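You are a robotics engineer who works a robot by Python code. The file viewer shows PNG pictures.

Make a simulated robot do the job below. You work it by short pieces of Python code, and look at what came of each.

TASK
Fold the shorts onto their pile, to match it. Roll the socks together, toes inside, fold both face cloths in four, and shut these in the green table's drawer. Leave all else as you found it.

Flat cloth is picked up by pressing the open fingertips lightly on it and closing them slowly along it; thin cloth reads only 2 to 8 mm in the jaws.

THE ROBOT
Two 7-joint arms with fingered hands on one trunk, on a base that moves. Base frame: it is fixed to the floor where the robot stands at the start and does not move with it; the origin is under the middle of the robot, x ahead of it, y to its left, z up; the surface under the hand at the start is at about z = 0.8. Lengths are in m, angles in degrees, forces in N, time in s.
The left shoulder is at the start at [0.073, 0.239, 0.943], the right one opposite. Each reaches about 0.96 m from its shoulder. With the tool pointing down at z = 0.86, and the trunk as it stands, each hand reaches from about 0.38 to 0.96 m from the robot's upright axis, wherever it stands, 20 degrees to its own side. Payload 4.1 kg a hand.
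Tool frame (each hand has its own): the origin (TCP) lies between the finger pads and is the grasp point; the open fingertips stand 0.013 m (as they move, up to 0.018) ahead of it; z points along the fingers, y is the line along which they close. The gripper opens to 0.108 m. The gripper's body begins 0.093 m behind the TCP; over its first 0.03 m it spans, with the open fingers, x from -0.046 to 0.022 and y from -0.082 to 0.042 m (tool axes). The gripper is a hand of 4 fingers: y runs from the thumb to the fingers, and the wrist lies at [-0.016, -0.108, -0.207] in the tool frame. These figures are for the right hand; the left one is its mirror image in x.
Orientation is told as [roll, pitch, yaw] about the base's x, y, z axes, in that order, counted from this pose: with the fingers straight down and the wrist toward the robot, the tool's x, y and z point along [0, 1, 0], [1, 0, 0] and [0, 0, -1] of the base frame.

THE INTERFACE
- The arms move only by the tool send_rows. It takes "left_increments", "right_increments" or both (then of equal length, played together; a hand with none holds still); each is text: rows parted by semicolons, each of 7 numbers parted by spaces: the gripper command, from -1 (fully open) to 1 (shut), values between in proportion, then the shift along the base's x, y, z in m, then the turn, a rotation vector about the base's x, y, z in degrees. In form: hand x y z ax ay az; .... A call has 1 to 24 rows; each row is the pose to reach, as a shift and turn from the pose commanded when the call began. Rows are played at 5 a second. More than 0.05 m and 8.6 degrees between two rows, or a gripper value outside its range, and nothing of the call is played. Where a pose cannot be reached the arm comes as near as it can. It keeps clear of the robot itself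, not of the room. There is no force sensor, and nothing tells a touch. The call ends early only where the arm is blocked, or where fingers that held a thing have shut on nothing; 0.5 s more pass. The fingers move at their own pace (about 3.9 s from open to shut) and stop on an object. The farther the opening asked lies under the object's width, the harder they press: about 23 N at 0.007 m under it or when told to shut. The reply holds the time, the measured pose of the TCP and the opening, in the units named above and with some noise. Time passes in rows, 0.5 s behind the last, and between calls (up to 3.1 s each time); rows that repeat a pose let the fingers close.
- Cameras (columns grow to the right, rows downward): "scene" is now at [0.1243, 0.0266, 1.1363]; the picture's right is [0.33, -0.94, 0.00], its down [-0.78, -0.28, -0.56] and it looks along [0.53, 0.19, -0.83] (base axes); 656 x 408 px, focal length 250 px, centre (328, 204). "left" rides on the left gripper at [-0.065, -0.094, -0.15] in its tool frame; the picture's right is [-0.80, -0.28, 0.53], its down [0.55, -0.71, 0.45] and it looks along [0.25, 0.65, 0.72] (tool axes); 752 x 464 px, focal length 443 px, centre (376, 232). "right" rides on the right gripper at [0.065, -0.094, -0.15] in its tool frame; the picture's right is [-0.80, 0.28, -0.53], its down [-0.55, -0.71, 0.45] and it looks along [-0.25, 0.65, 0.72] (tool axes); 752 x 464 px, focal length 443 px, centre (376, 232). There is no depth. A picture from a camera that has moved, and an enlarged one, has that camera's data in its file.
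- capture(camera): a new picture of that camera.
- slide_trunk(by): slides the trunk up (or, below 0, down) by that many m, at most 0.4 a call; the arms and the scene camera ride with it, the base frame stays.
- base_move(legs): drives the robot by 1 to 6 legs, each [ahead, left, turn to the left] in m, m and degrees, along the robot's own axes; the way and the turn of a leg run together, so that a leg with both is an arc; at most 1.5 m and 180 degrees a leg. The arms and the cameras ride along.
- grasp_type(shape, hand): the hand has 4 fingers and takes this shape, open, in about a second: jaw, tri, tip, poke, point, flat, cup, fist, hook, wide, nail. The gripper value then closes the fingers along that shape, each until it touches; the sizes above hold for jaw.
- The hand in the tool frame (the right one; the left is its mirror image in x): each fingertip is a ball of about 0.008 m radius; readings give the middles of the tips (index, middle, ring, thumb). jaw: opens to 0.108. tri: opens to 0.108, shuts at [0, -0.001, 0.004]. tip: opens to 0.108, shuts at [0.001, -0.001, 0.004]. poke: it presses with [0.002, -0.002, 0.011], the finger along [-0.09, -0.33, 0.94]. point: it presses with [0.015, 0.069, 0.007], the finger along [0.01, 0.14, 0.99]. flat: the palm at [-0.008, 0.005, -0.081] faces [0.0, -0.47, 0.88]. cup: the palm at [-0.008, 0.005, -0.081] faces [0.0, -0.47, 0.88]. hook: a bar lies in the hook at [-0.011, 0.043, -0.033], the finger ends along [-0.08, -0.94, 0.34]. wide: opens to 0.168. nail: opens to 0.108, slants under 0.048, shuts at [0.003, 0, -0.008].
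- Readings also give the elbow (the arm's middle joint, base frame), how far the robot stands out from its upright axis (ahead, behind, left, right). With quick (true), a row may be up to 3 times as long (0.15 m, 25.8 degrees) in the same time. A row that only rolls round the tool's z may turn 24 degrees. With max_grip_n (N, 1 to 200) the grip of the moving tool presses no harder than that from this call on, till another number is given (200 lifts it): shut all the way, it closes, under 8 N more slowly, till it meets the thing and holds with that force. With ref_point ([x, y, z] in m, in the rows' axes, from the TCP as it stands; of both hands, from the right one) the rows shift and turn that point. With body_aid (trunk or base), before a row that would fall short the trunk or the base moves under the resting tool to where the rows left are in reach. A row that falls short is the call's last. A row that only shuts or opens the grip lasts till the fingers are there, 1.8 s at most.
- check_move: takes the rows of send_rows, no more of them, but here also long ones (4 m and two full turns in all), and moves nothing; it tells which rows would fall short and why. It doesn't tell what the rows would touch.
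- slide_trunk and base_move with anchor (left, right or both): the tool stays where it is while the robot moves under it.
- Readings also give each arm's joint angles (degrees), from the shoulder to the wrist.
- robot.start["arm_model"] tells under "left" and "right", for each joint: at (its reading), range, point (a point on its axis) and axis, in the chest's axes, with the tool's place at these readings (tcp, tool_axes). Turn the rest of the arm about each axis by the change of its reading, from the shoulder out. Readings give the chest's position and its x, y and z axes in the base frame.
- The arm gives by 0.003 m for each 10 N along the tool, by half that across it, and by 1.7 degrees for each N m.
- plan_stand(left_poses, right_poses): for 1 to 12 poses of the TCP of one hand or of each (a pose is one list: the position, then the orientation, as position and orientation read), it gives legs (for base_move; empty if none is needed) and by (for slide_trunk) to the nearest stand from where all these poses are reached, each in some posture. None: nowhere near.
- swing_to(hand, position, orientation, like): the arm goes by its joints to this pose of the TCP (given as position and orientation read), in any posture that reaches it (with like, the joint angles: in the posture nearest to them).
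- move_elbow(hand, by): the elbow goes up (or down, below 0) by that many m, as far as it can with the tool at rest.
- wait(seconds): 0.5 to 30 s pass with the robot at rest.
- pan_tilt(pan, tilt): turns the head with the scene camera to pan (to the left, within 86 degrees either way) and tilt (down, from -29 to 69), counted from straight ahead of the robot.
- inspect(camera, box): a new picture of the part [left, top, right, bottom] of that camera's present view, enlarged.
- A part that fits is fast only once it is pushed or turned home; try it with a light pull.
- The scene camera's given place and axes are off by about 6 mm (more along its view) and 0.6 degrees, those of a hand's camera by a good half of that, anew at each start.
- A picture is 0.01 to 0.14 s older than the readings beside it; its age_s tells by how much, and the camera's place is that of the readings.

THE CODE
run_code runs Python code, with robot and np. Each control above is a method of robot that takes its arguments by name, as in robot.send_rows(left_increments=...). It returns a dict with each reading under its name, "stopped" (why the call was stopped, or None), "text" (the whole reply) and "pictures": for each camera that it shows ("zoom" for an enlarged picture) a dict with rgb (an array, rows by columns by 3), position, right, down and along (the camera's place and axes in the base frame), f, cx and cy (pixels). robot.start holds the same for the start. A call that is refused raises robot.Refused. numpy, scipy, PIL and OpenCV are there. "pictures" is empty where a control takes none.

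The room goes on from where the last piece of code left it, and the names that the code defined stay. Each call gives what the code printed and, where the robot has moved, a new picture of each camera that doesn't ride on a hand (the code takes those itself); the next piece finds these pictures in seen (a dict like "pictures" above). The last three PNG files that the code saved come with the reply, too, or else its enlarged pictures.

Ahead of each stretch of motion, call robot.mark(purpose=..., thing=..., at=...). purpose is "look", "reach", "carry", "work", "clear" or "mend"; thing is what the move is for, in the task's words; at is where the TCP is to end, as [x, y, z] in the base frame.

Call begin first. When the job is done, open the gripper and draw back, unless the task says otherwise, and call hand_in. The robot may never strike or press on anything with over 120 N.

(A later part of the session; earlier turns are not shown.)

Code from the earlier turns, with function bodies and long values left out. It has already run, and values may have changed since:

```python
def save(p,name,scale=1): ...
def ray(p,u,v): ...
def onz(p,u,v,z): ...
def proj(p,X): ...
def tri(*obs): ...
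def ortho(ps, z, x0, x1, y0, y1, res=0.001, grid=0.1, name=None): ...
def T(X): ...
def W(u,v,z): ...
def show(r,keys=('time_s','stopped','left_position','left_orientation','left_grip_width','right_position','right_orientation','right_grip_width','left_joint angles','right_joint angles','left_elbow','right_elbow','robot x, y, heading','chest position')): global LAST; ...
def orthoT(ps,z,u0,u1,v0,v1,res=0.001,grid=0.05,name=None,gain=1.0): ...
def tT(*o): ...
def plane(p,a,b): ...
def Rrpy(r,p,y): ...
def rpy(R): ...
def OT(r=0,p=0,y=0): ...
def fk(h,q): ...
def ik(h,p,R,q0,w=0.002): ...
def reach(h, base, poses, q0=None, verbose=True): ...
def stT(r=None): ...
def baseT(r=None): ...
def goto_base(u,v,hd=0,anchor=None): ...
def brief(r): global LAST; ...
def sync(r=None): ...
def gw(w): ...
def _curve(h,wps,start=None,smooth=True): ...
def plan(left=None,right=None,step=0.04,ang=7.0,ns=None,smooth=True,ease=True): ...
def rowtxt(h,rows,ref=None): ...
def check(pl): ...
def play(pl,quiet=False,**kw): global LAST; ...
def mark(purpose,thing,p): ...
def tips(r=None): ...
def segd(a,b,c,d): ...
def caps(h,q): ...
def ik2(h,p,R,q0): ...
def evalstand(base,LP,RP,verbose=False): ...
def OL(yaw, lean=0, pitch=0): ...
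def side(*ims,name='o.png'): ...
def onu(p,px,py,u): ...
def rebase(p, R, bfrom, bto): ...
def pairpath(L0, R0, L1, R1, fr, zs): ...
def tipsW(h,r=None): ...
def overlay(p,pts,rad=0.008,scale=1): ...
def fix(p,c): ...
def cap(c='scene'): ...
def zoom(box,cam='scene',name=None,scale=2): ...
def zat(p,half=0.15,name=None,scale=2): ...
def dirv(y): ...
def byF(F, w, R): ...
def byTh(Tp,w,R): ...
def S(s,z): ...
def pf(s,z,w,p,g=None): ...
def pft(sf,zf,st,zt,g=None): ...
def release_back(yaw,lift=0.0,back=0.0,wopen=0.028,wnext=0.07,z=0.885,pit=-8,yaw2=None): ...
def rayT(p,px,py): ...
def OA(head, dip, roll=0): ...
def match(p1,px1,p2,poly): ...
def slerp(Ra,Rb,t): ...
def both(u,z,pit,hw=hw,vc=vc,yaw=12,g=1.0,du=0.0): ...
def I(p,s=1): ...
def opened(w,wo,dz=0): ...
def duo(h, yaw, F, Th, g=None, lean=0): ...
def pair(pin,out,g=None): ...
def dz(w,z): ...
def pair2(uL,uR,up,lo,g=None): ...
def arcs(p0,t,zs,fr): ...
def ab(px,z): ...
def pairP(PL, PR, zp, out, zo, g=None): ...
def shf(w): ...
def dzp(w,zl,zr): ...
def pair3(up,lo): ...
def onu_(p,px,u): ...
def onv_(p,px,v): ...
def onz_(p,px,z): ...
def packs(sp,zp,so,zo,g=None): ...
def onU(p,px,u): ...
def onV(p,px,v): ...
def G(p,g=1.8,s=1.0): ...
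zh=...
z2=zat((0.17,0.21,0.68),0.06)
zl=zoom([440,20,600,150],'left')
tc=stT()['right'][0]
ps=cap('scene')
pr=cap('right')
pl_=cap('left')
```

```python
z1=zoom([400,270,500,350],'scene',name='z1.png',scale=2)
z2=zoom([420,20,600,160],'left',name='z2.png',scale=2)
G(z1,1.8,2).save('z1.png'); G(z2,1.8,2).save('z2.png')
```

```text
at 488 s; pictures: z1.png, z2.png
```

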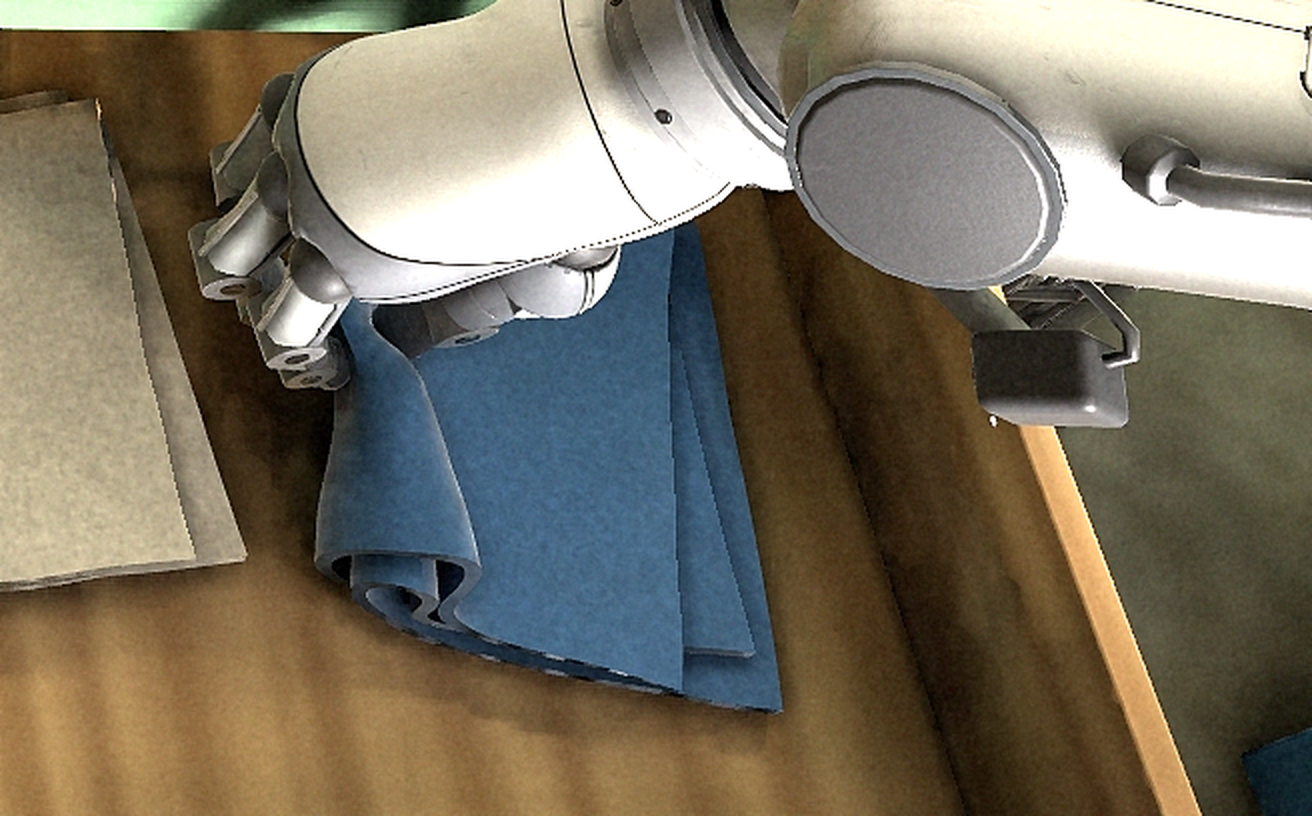

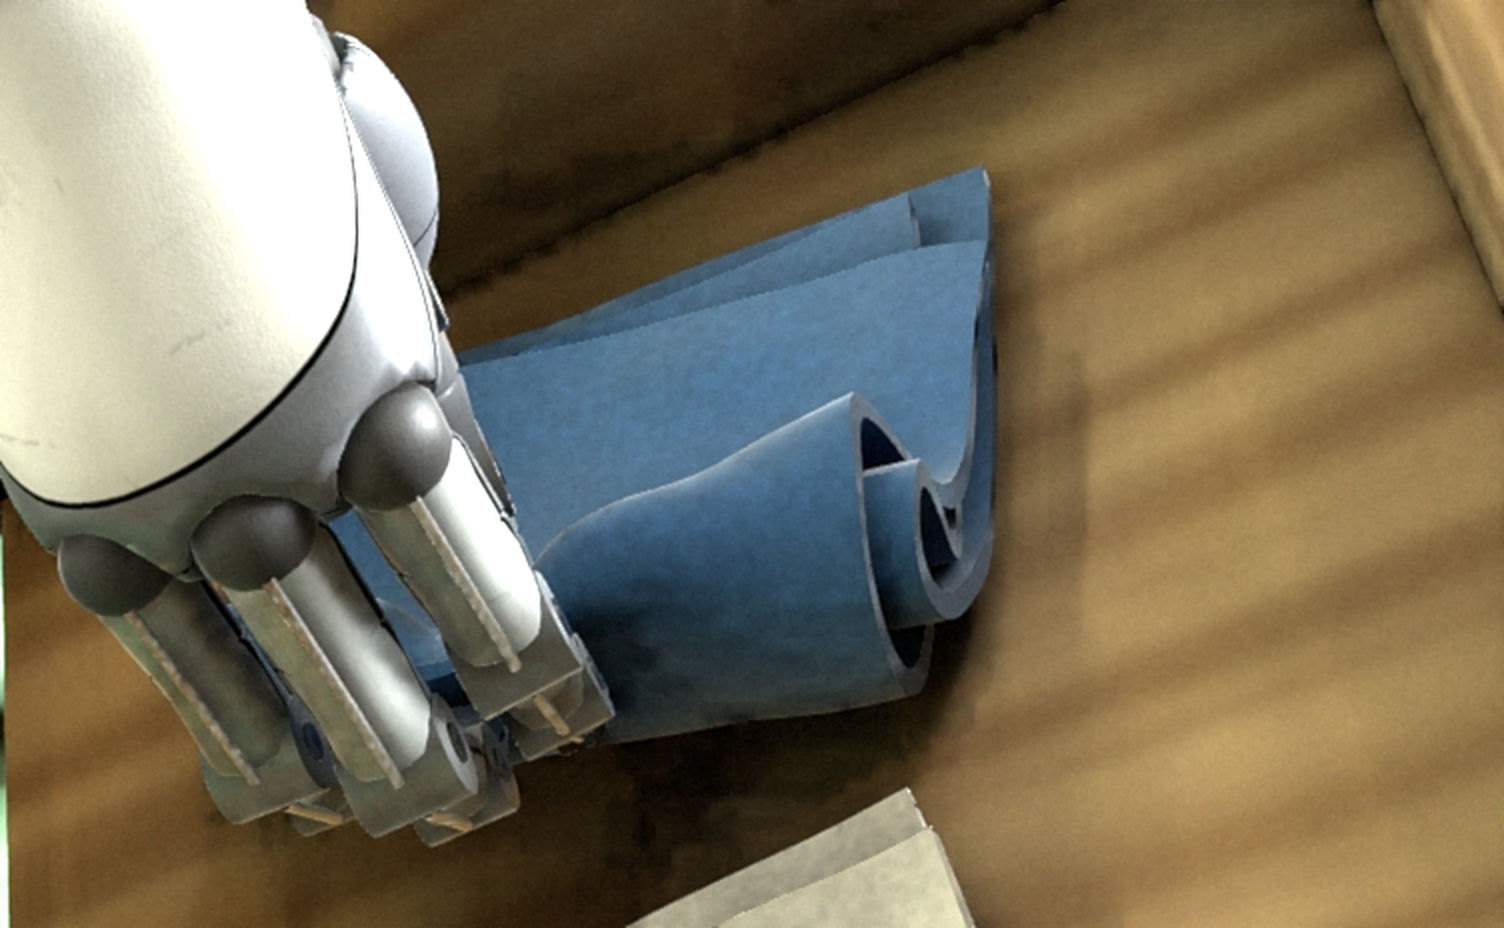

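```python
w1=duo('right',90,(0.231,0.322,0.706),(0.231,0.2686,0.703))
w2=duo('right',90,(0.231,0.345,0.713),(0.231,0.288,0.700))
w3=duo('right',90,(0.226,0.358,0.738),(0.226,0.298,0.728))
w4=(np.array([0.205,0.30,0.80]),OL(90,0,0),w3[2])
for w in (w1,w2,w3,w4): print(np.round(w[0],3),round(w[2],2))
pl=plan(right=[w1,w2,w3,w4],ns=[5,3,2,3])
c=check(pl); print(c['text'][:300])
if 'every row' in c['text']:
    mark('clear','blue face cloth',w4[0]); r=play(pl)
z1=zoom([380,270,500,360],'scene',name='z1.png',scale=2)
z2=zoom([400,20,600,180],'left',name='z2.png',scale=2)
G(z1,1.8,2).save('z1.png'); G(z2,1.8,2).save('z2.png'); pr=cap('right'); G(pr,1.3,1.5).save('r.png')
```

```text
[0.231 0.295 0.708] 0.31
[0.231 0.316 0.71 ] 0.21
[0.226 0.327 0.737] 0.17
[0.205 0.3   0.8  ] 0.17
check (13 rows): every row is in reach
right fingertips at the last pose, as now bent (base frame): [[0.272, 0.251, 0.796], [0.29, 0.247, 0.796], [0.306, 0.238, 0.8], [0.274, 0.228, 0.799]]
every row is in reach
right fingertips at the last pose, as now bent (base frame): [[0.272, 0.251, 0.796], [0.29, 0.247, 0.796], [0.306, 0.238, 0.8], [0.274, 0.228, 0.799]]
t 491.3 stopped None base [-0.151  0.569 -0.2  ] chest z 1.2709
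  left [0.2312 0.6009 0.9183] [  0.1  -0.  -69.7] w 0.0338 q [ 61.  53. -97. 142.  23. -50.  50.] elb [0.22 1.04 1.19]
  right [0.2045 0.3001 0.8007] [-0.1 -0.2 89.7] w 0.0431 q [ 28.  79. -72. 131.  76. -32. -41.] elb [ 0.03 -0.03  1.2 ]
  err {'right': array([-0.0005,  0.0001,  0.0007])}
at 491 s; pictures: scene, z1.png, z2.png, r.png
```

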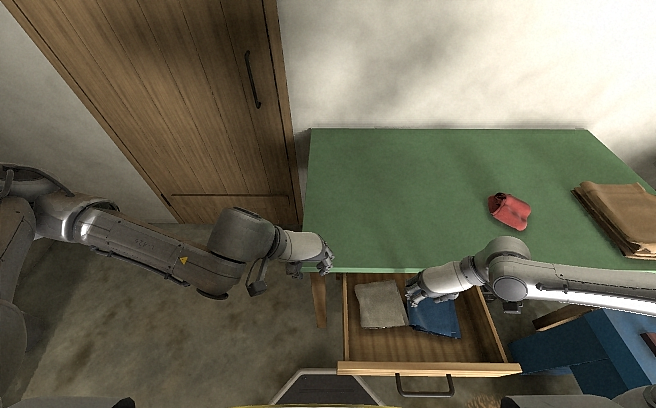

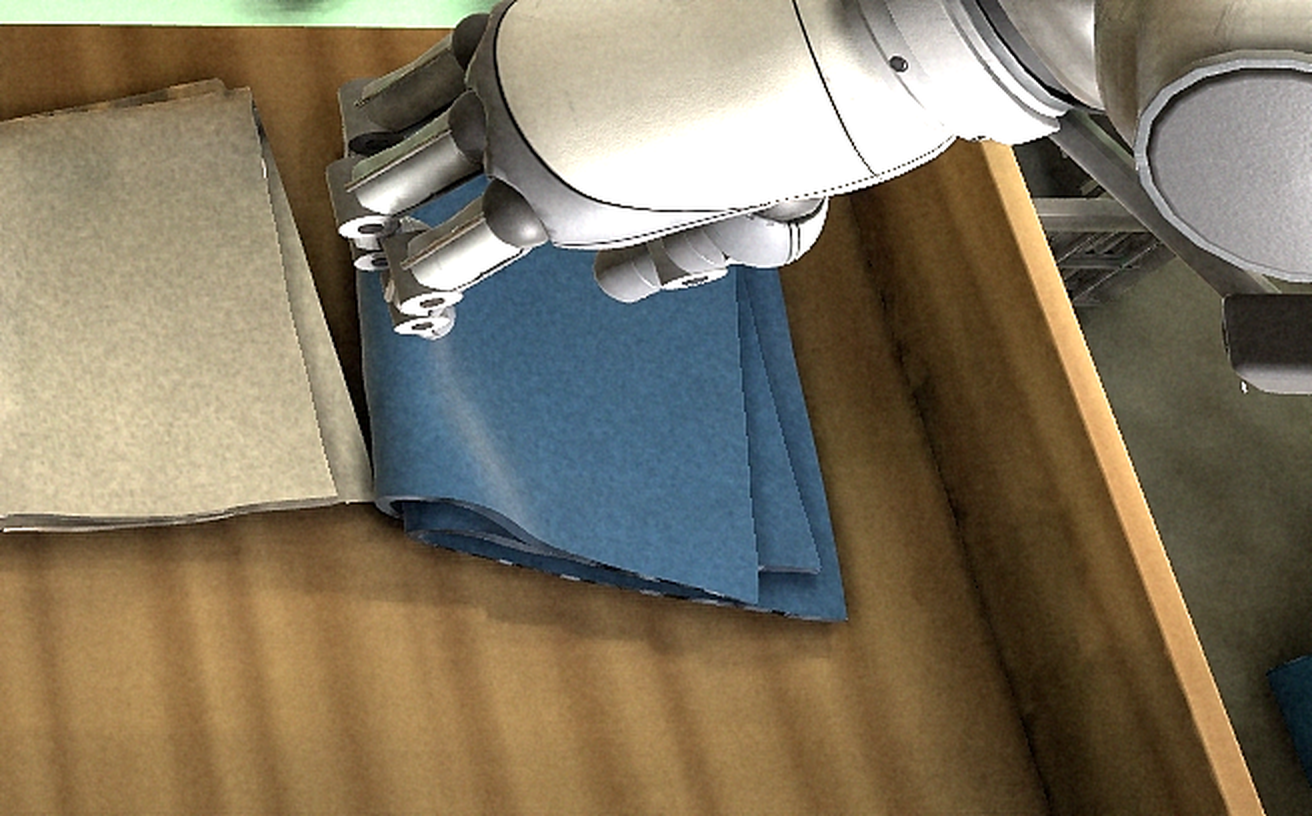

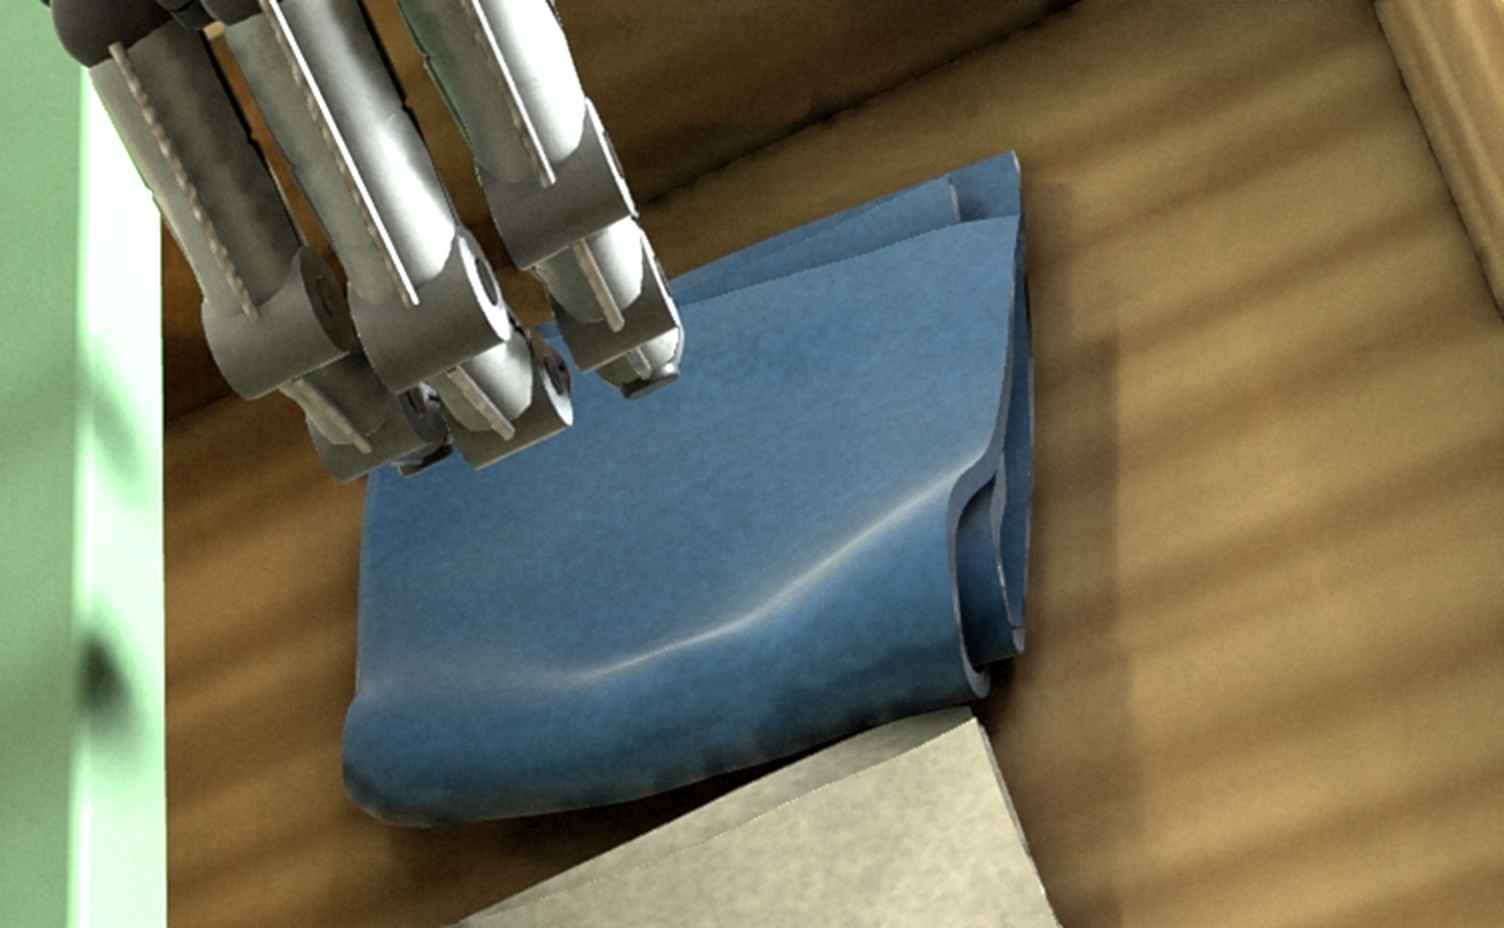

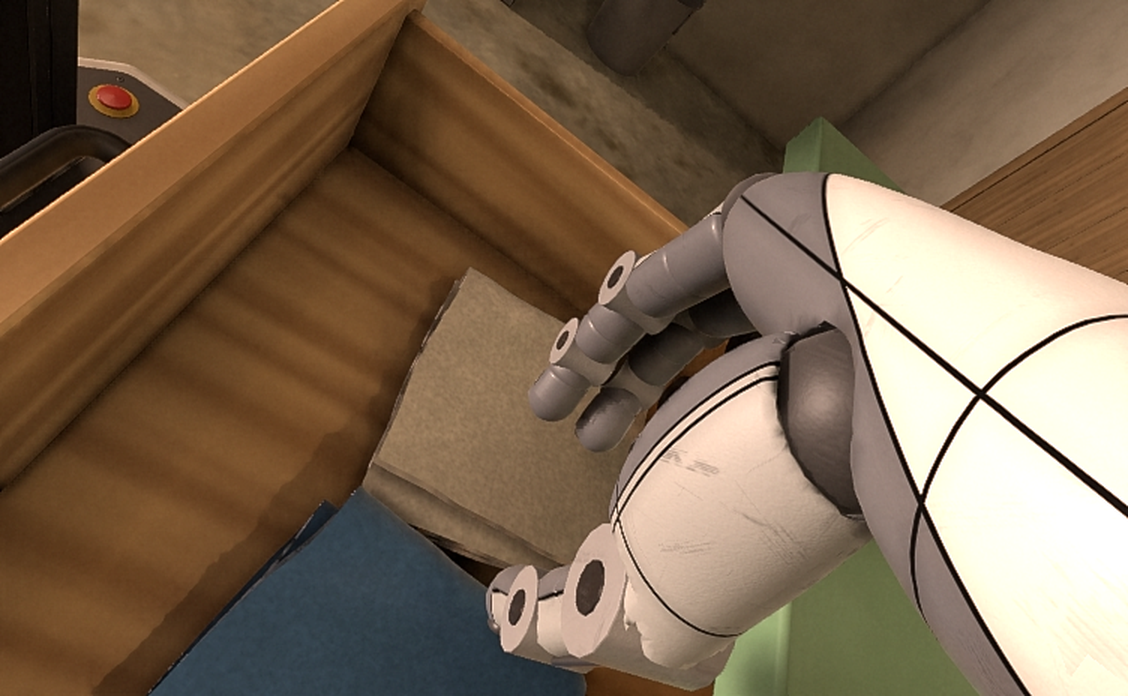

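```python
for n,(x,y),z in (('D',(758,602),0.683),('A',(820,572),0.680),('B',(846,620),0.678),('foldnear',(378,505),0.69),('innerfold',(405,530),0.683)):
    print(n,np.round(onz_(z1,(x,y),z),4))
z3=zoom([425,318,470,346],'scene',name='z3.png',scale=2); G(z3,2.2,2).save('z3.png')
z4=zoom([480,30,560,130],'left',name='z4.png',scale=2); G(z4,2.2,2).save('z4.png')
z5=zoom([470,175,550,240],'scene',name='z5.png',scale=2); G(z5,1.3,2).save('z5.png')
```

```text
D [0.1477 0.2124 0.683 ]
A [0.1569 0.1887 0.68  ]
B [0.1436 0.1842 0.678 ]
foldnear [0.1742 0.3279 0.69  ]
innerfold [0.1686 0.3187 0.683 ]
at 491 s; pictures: z3.png, z4.png, z5.png
```

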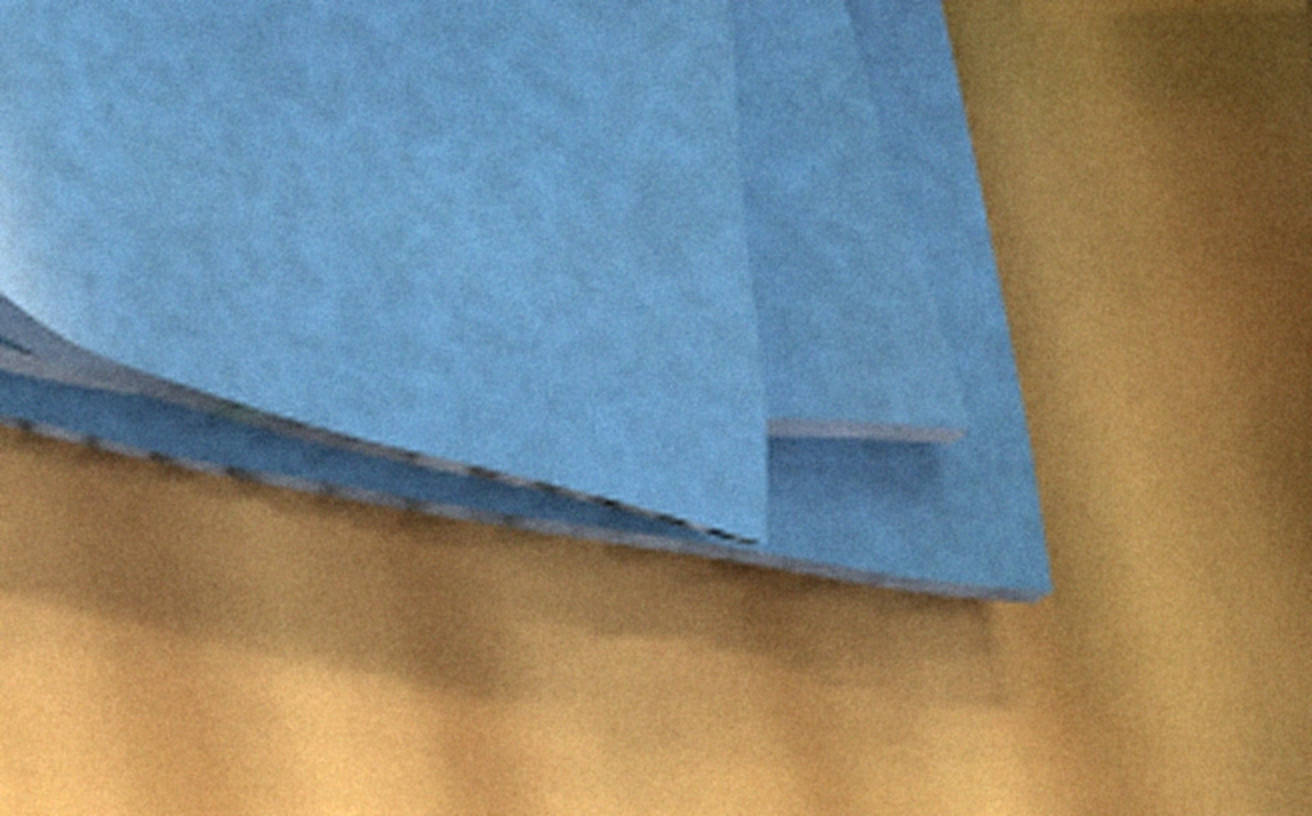

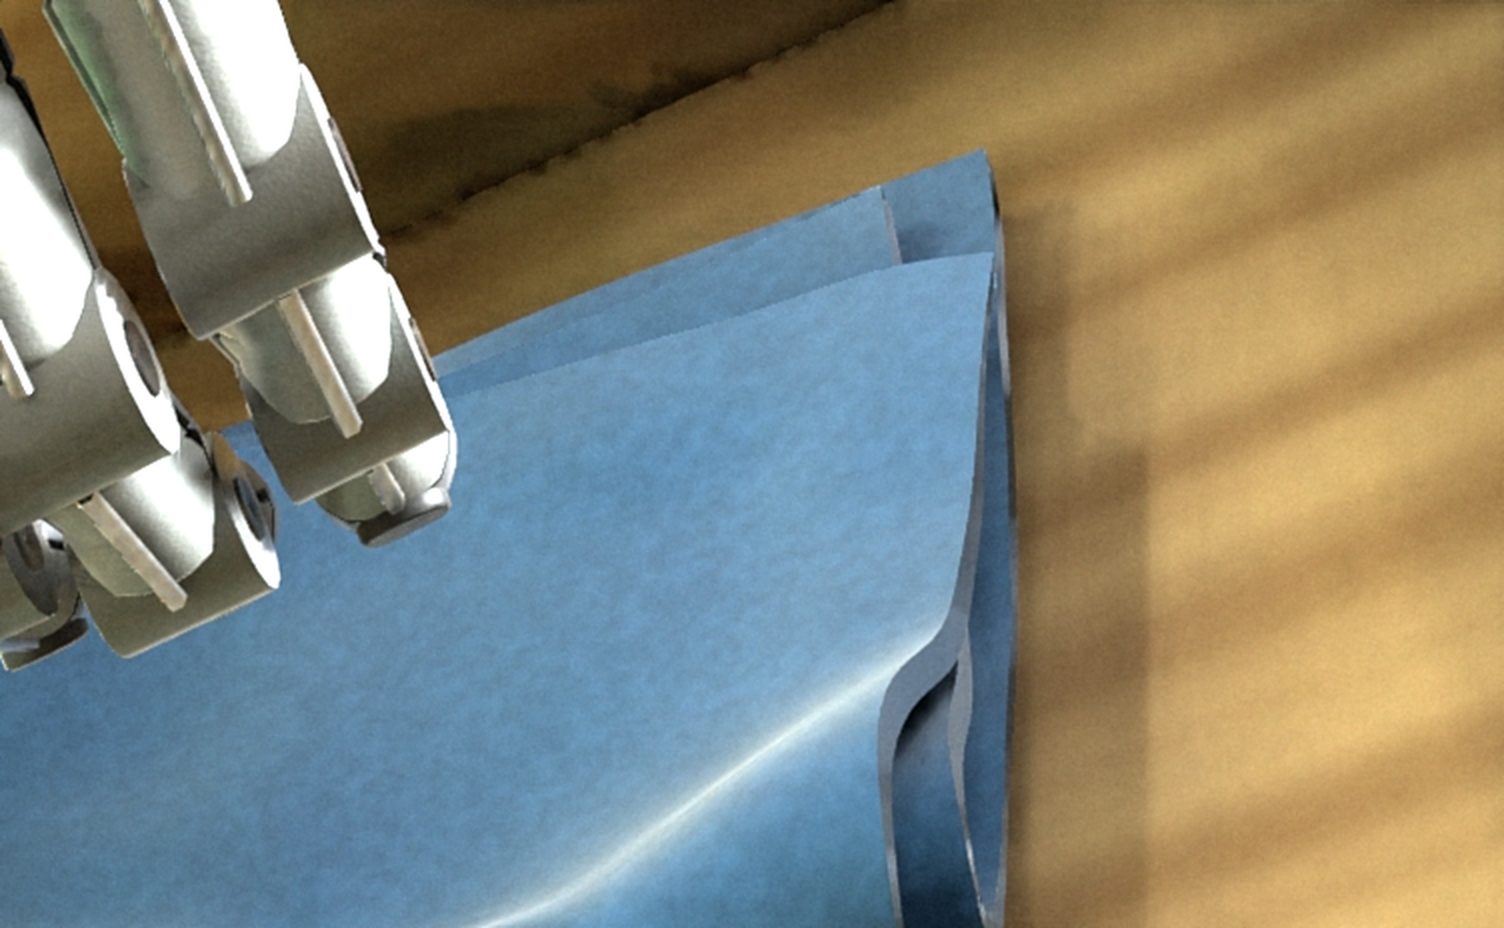

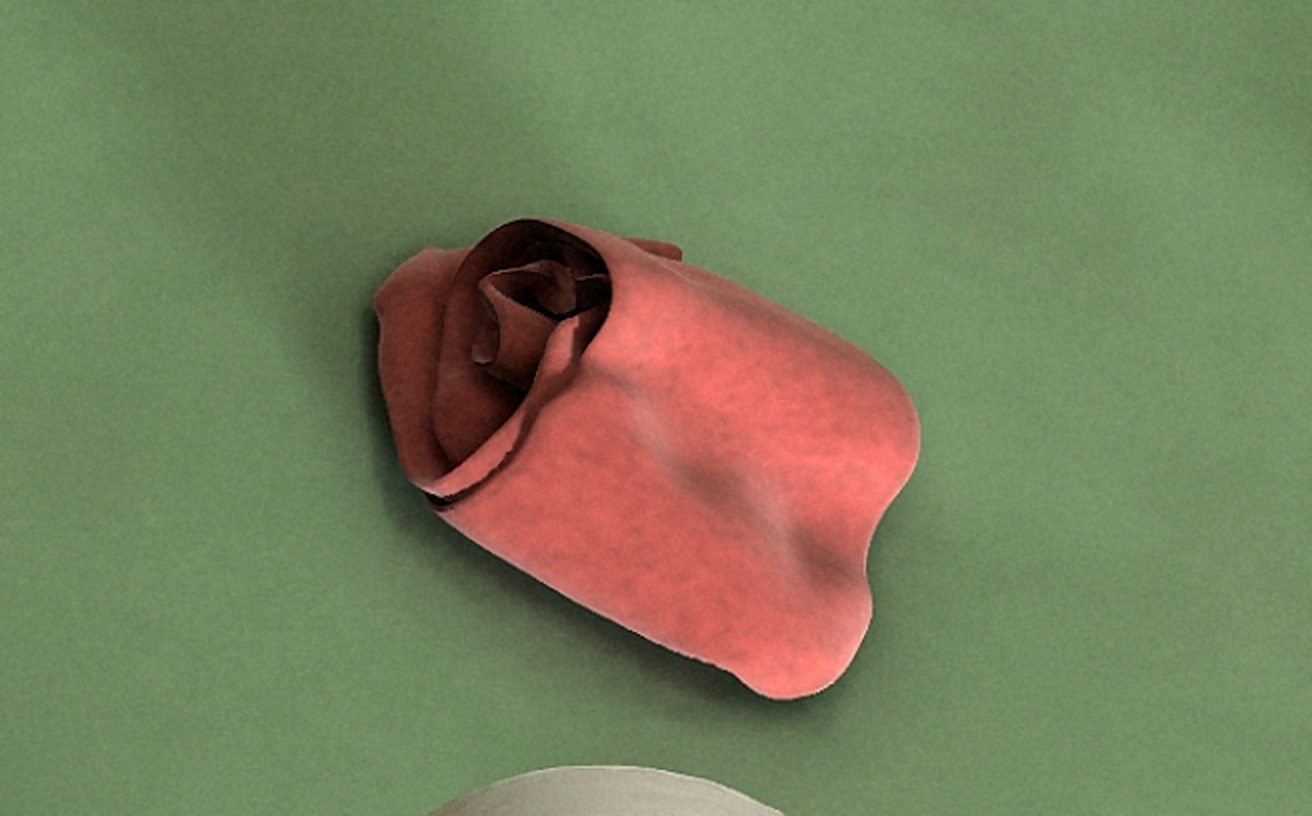

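```python
print('D',tT((z3,767,541),(z4,993,254)))
print('B',tT((z3,1050,592),(z4,985,151)))
print('A',tT((z3,965,430),(z4,881,187)))
for n,xy,z in (('far fold',(385,824),0.686),('far fold2',(345,770),0.69),('near fold',(980,697),0.688),('mid fold',(680,788),0.686),('inner',(1018,652),0.683)):
    print(n,np.round(onz_(z2,xy,z),4))
```

```text
D (array([0.0746, 0.142 , 0.5633]), [array([-152.3,  250.9]), array([-203.6,  -81. ])])
B (array([0.0644, 0.0814, 0.5473]), [array([-161. ,  267.8]), array([-204.3,  -81.2])])
A (array([0.0934, 0.0867, 0.552 ]), [array([-145.6,  262.4]), array([-197.3,  -75.3])])
far fold [0.2888 0.3063 0.686 ]
far fold2 [0.2951 0.2915 0.69  ]
near fold [0.1715 0.331  0.688 ]
mid fold [0.2278 0.325  0.686 ]
inner [0.1639 0.3196 0.683 ]
at 491 s; pictures: none, as the robot has not moved
```

```python
h=lambda p,x,y:(p,x/2,y/2)
print('D',tT(h(z3,767,541),h(z4,993,254)))
print('B',tT(h(z3,1050,592),h(z4,985,151)))
print('A',tT(h(z3,965,430),h(z4,881,187)))
print('white corner',tT(h(z1,337,497),h(z2,976,718)))
zr=zoom([150,260,330,400],'right',name='zr.png',scale=2); G(zr,2.0,2).save('zr.png')
```

```text
D (array([0.1444, 0.2156, 0.6887]), [array([-0.4,  9.5]), array([-7.3,  0.3])])
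B (array([0.142 , 0.1849, 0.6787]), [array([-0.3,  9.3]), array([-6.9,  0.3])])
A (array([0.1547, 0.1919, 0.6862]), [array([-0.2,  9.6]), array([-7.2,  0.4])])
white corner (array([0.1733, 0.3432, 0.6979]), [array([-0.2,  2.3]), array([-4.1, -0.1])])
at 491 s; pictures: zr.png
```

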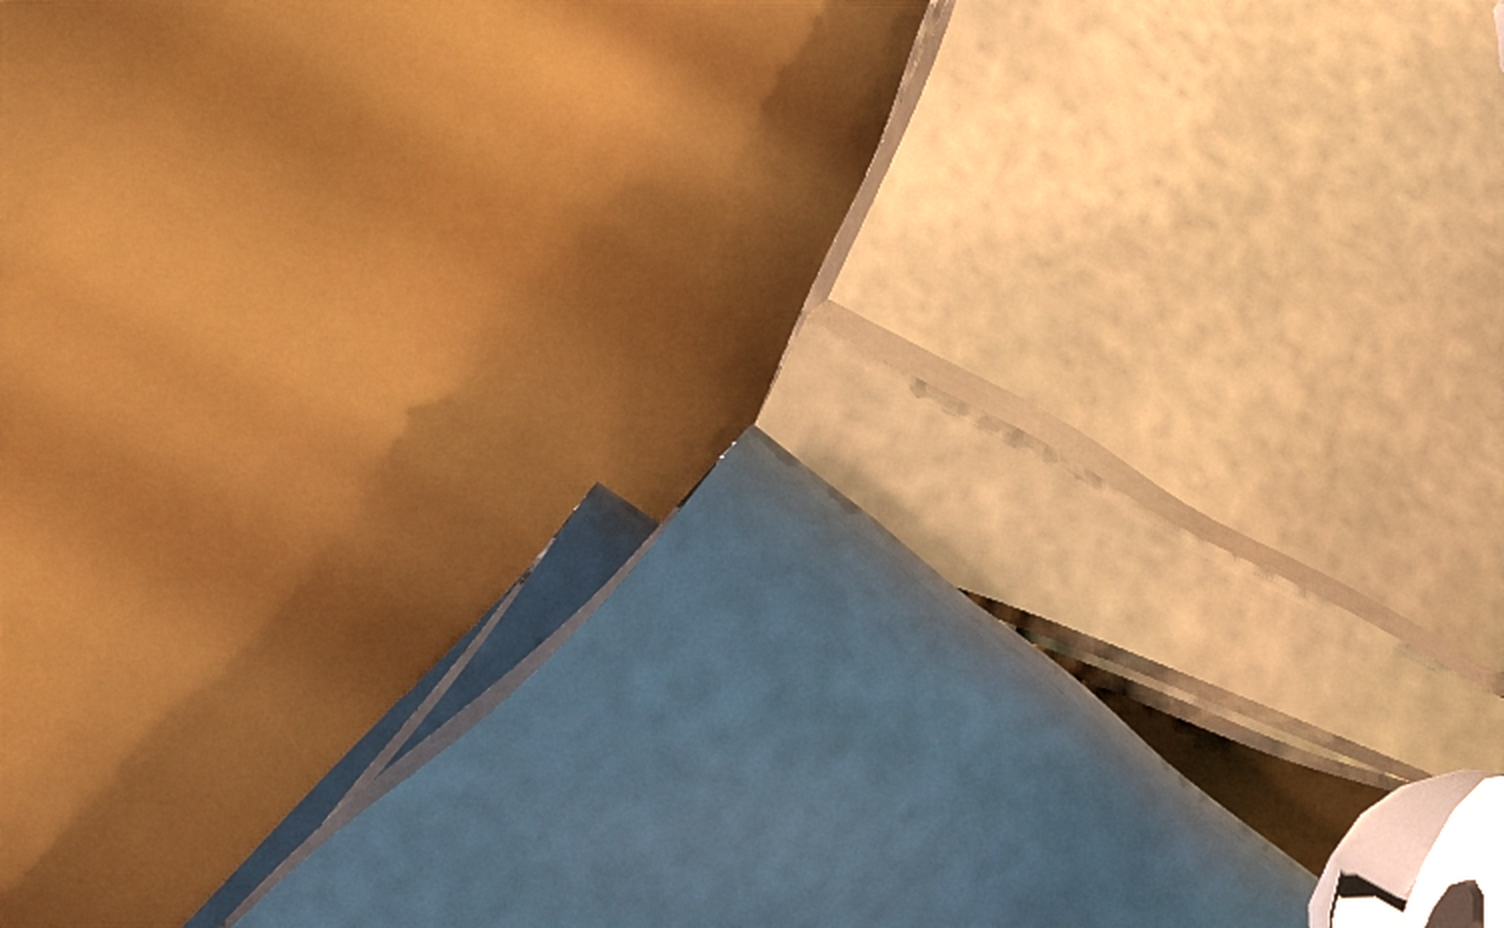

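```python
print(onz_(zr,(755,427),0.692),onz_(zr,(598,484),0.684),onz_(zr,(1320,880),0.692))
Y=75; d=dirv(Y)
F0=np.array([0.192,0.311,0.0]); 
def dd2(Fz,Tz,s,off=0): 
    F=F0+d*off+[0,0,Fz]; Th=F0-d*s+[0,0,Tz]; return duo('right',Y,F,Th)
w1=dd2(0.716,0.716,0.070,0.012)
w2=dd2(0.700,0.701,0.070,0.006)
w3=dd2(0.6925,0.6945,0.070,0)
for w in (w1,w2,w3): print(np.round(w[0],3),round(w[2],2))
pl=plan(right=[w1,w2,w3],ns=[5,2,2])
c=check(pl); print(c['text'][:100])
if 'every row' in c['text']:
    mark('reach','blue face cloth',w3[0]); r=play(pl); tips()
z1=zoom([380,270,500,360],'scene',name='z1.png',scale=2)
z2=zoom([400,20,600,180],'left',name='z2.png',scale=2)
G(z1,1.8,2).save('z1.png'); G(z2,1.8,2).save('z2.png'); pr=cap('right'); G(pr,1.5,1.5).save('r.png')
```

```text
[0.1716 0.32   0.692 ] [0.1628 0.3116 0.684 ] [0.2385 0.3085 0.692 ]
[0.184 0.283 0.72 ] -0.22
[0.184 0.28  0.704] -0.11
[0.183 0.277 0.697] -0.0
check (9 rows): every row is in reach
right fingertips at the last pose, as now bent (base frame): [[0.257, 0.25, 0.693], [0.273, 0.24, 0.693], [0.289, 0.231, 0.696], [0.237, 0.192, 0.696]]
every row is in reach
right fingertips at the last pose, as now bent (base frame): [[0.257, 0.25, 0.
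t 493.5 stopped None base [-0.151  0.569 -0.2  ] chest z 1.2709
  left [0.2312 0.6003 0.9189] [  0.1   0.  -69.8] w 0.0338 q [ 61.  53. -97. 142.  23. -50.  50.] elb [0.22 1.04 1.19]
  right [0.1826 0.2777 0.6981] [ 0.1  1.4 75. ] w 0.0527 q [ 11.  70. -69. 120.  54. -24. -25.] elb [-0.02 -0.02  1.12]
  err {'right': array([-0.0004,  0.0004,  0.0006])}
left tool [[-0.0087, 0.0251, 0.0038], [0.0091, 0.0248, 0.0048], [0.0276, 0.0264, 0.0001], [0.0016, -0.0261, 0.0031]] 
   z [0.9071 0.9061 0.9108 0.9078]
right tool [[0.0087, 0.0346, 0.0041], [-0.0102, 0.0344, 0.0039], [-0.0266, 0.0343, 0.0001], [-0.0026, -0.0339, 0.0032]] 
   z [0.6852 0.6853 0.6891 0.6877]
at 494 s; pictures: scene, z1.png, z2.png, r.png
```

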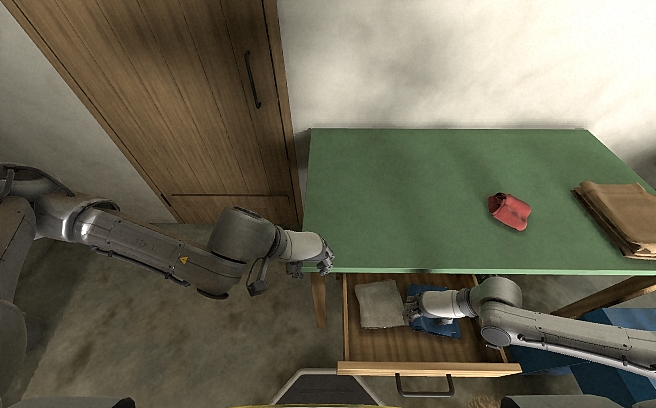

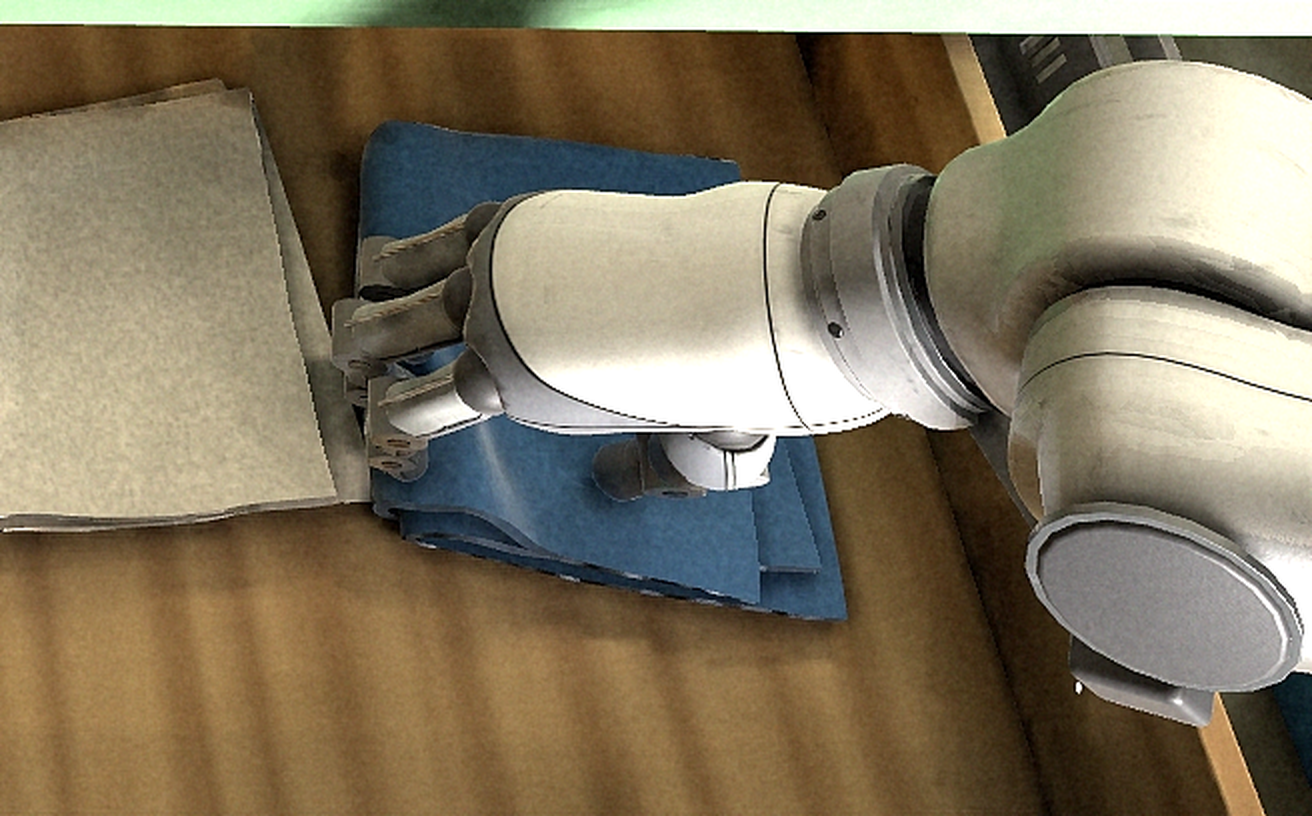

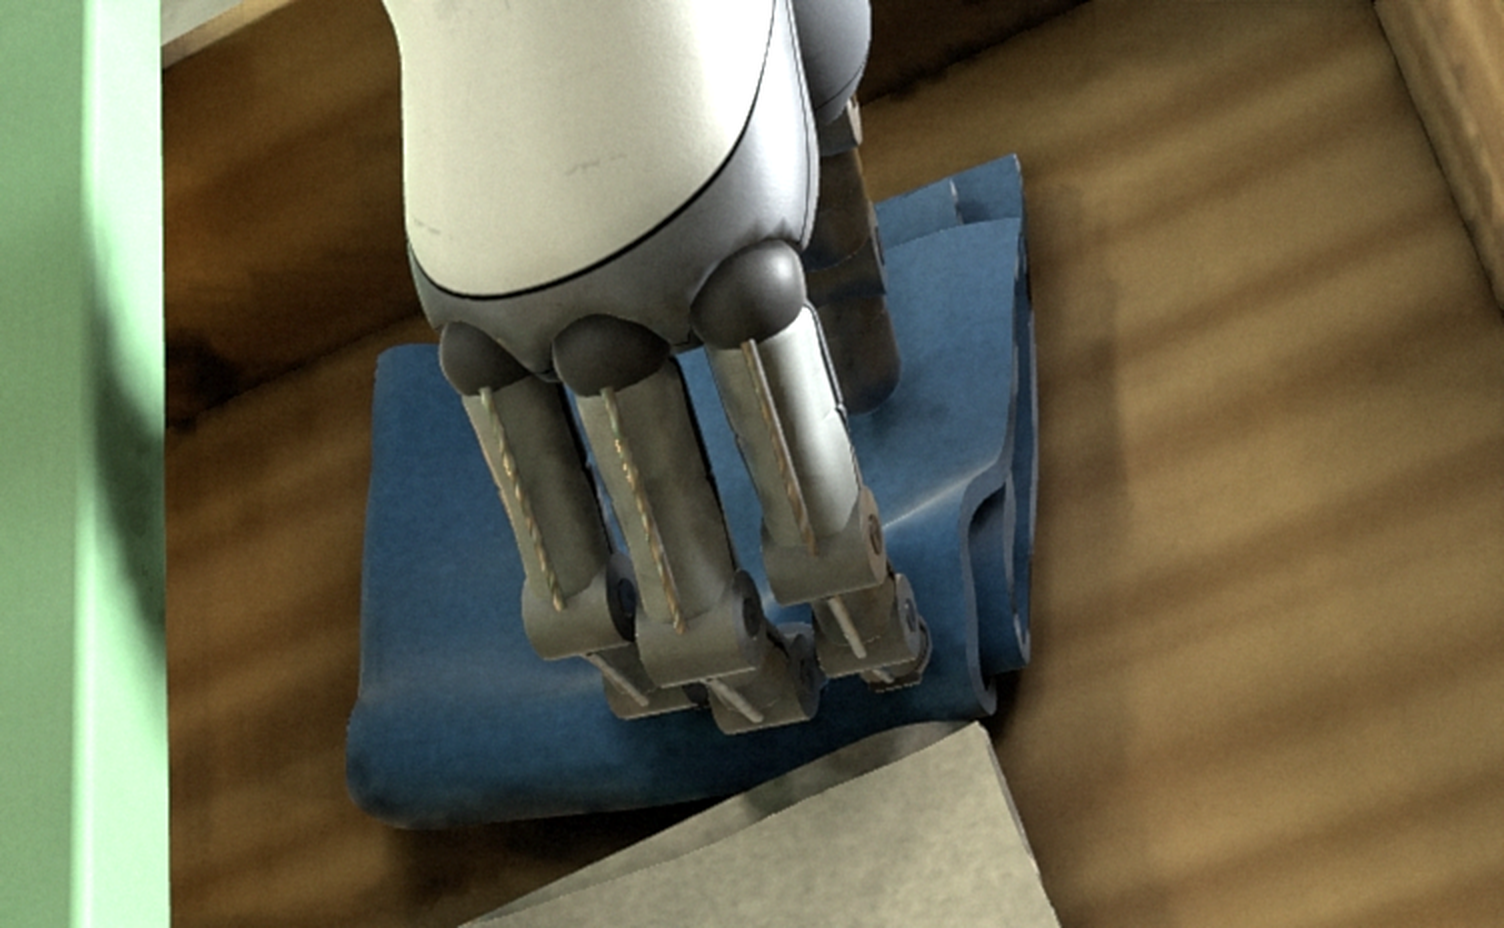

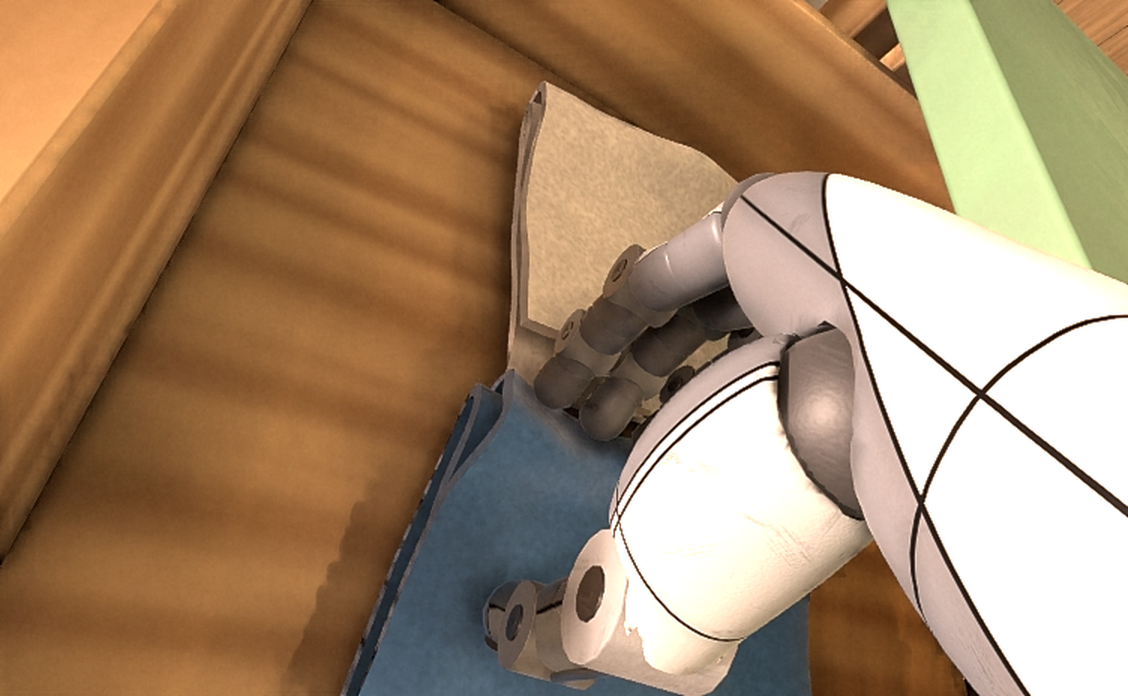

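```python
w4=dd2(0.689,0.692,0.071)
w5=dd2(0.689,0.692,0.091)
pl=plan(right=[w4,w5],ns=[1,6],smooth=False)
mark('work','blue face cloth',w5[0]); r=play(pl); tips()
z1=zoom([380,270,500,360],'scene',name='z1.png',scale=2)
z2=zoom([400,20,600,180],'left',name='z2.png',scale=2)
G(z1,1.8,2).save('z1.png'); G(z2,1.8,2).save('z2.png'); pr=cap('right'); G(pr,1.5,1.5).save('r.png')
```

```text
t 495.3 stopped None base [-0.151  0.569 -0.2  ] chest z 1.2709
  left [0.231  0.6002 0.919 ] [  0.1   0.  -69.8] w 0.0338 q [ 61.  53. -97. 142.  23. -50.  50.] elb [0.22 1.04 1.19]
  right [0.1792 0.2679 0.6954] [ 0.1  1.8 75. ] w 0.0763 q [ 12.  71. -70. 119.  55. -23. -26.] elb [-0.02 -0.02  1.13]
  err {'right': array([-0.0011,  0.0007,  0.0009])}
left tool [[-0.0087, 0.0251, 0.0038], [0.0091, 0.0248, 0.0048], [0.0276, 0.0264, 0.0001], [0.0016, -0.0261, 0.0031]] 
   z [0.9072 0.9062 0.9109 0.9079]
right tool [[0.009, 0.0438, 0.0041], [-0.0091, 0.0451, 0.004], [-0.0284, 0.0448, -0.0006], [-0.0052, -0.0448, 0.0027]] 
   z [0.6819 0.682  0.6865 0.6861]
at 495 s; pictures: scene, z1.png, z2.png, r.png
```

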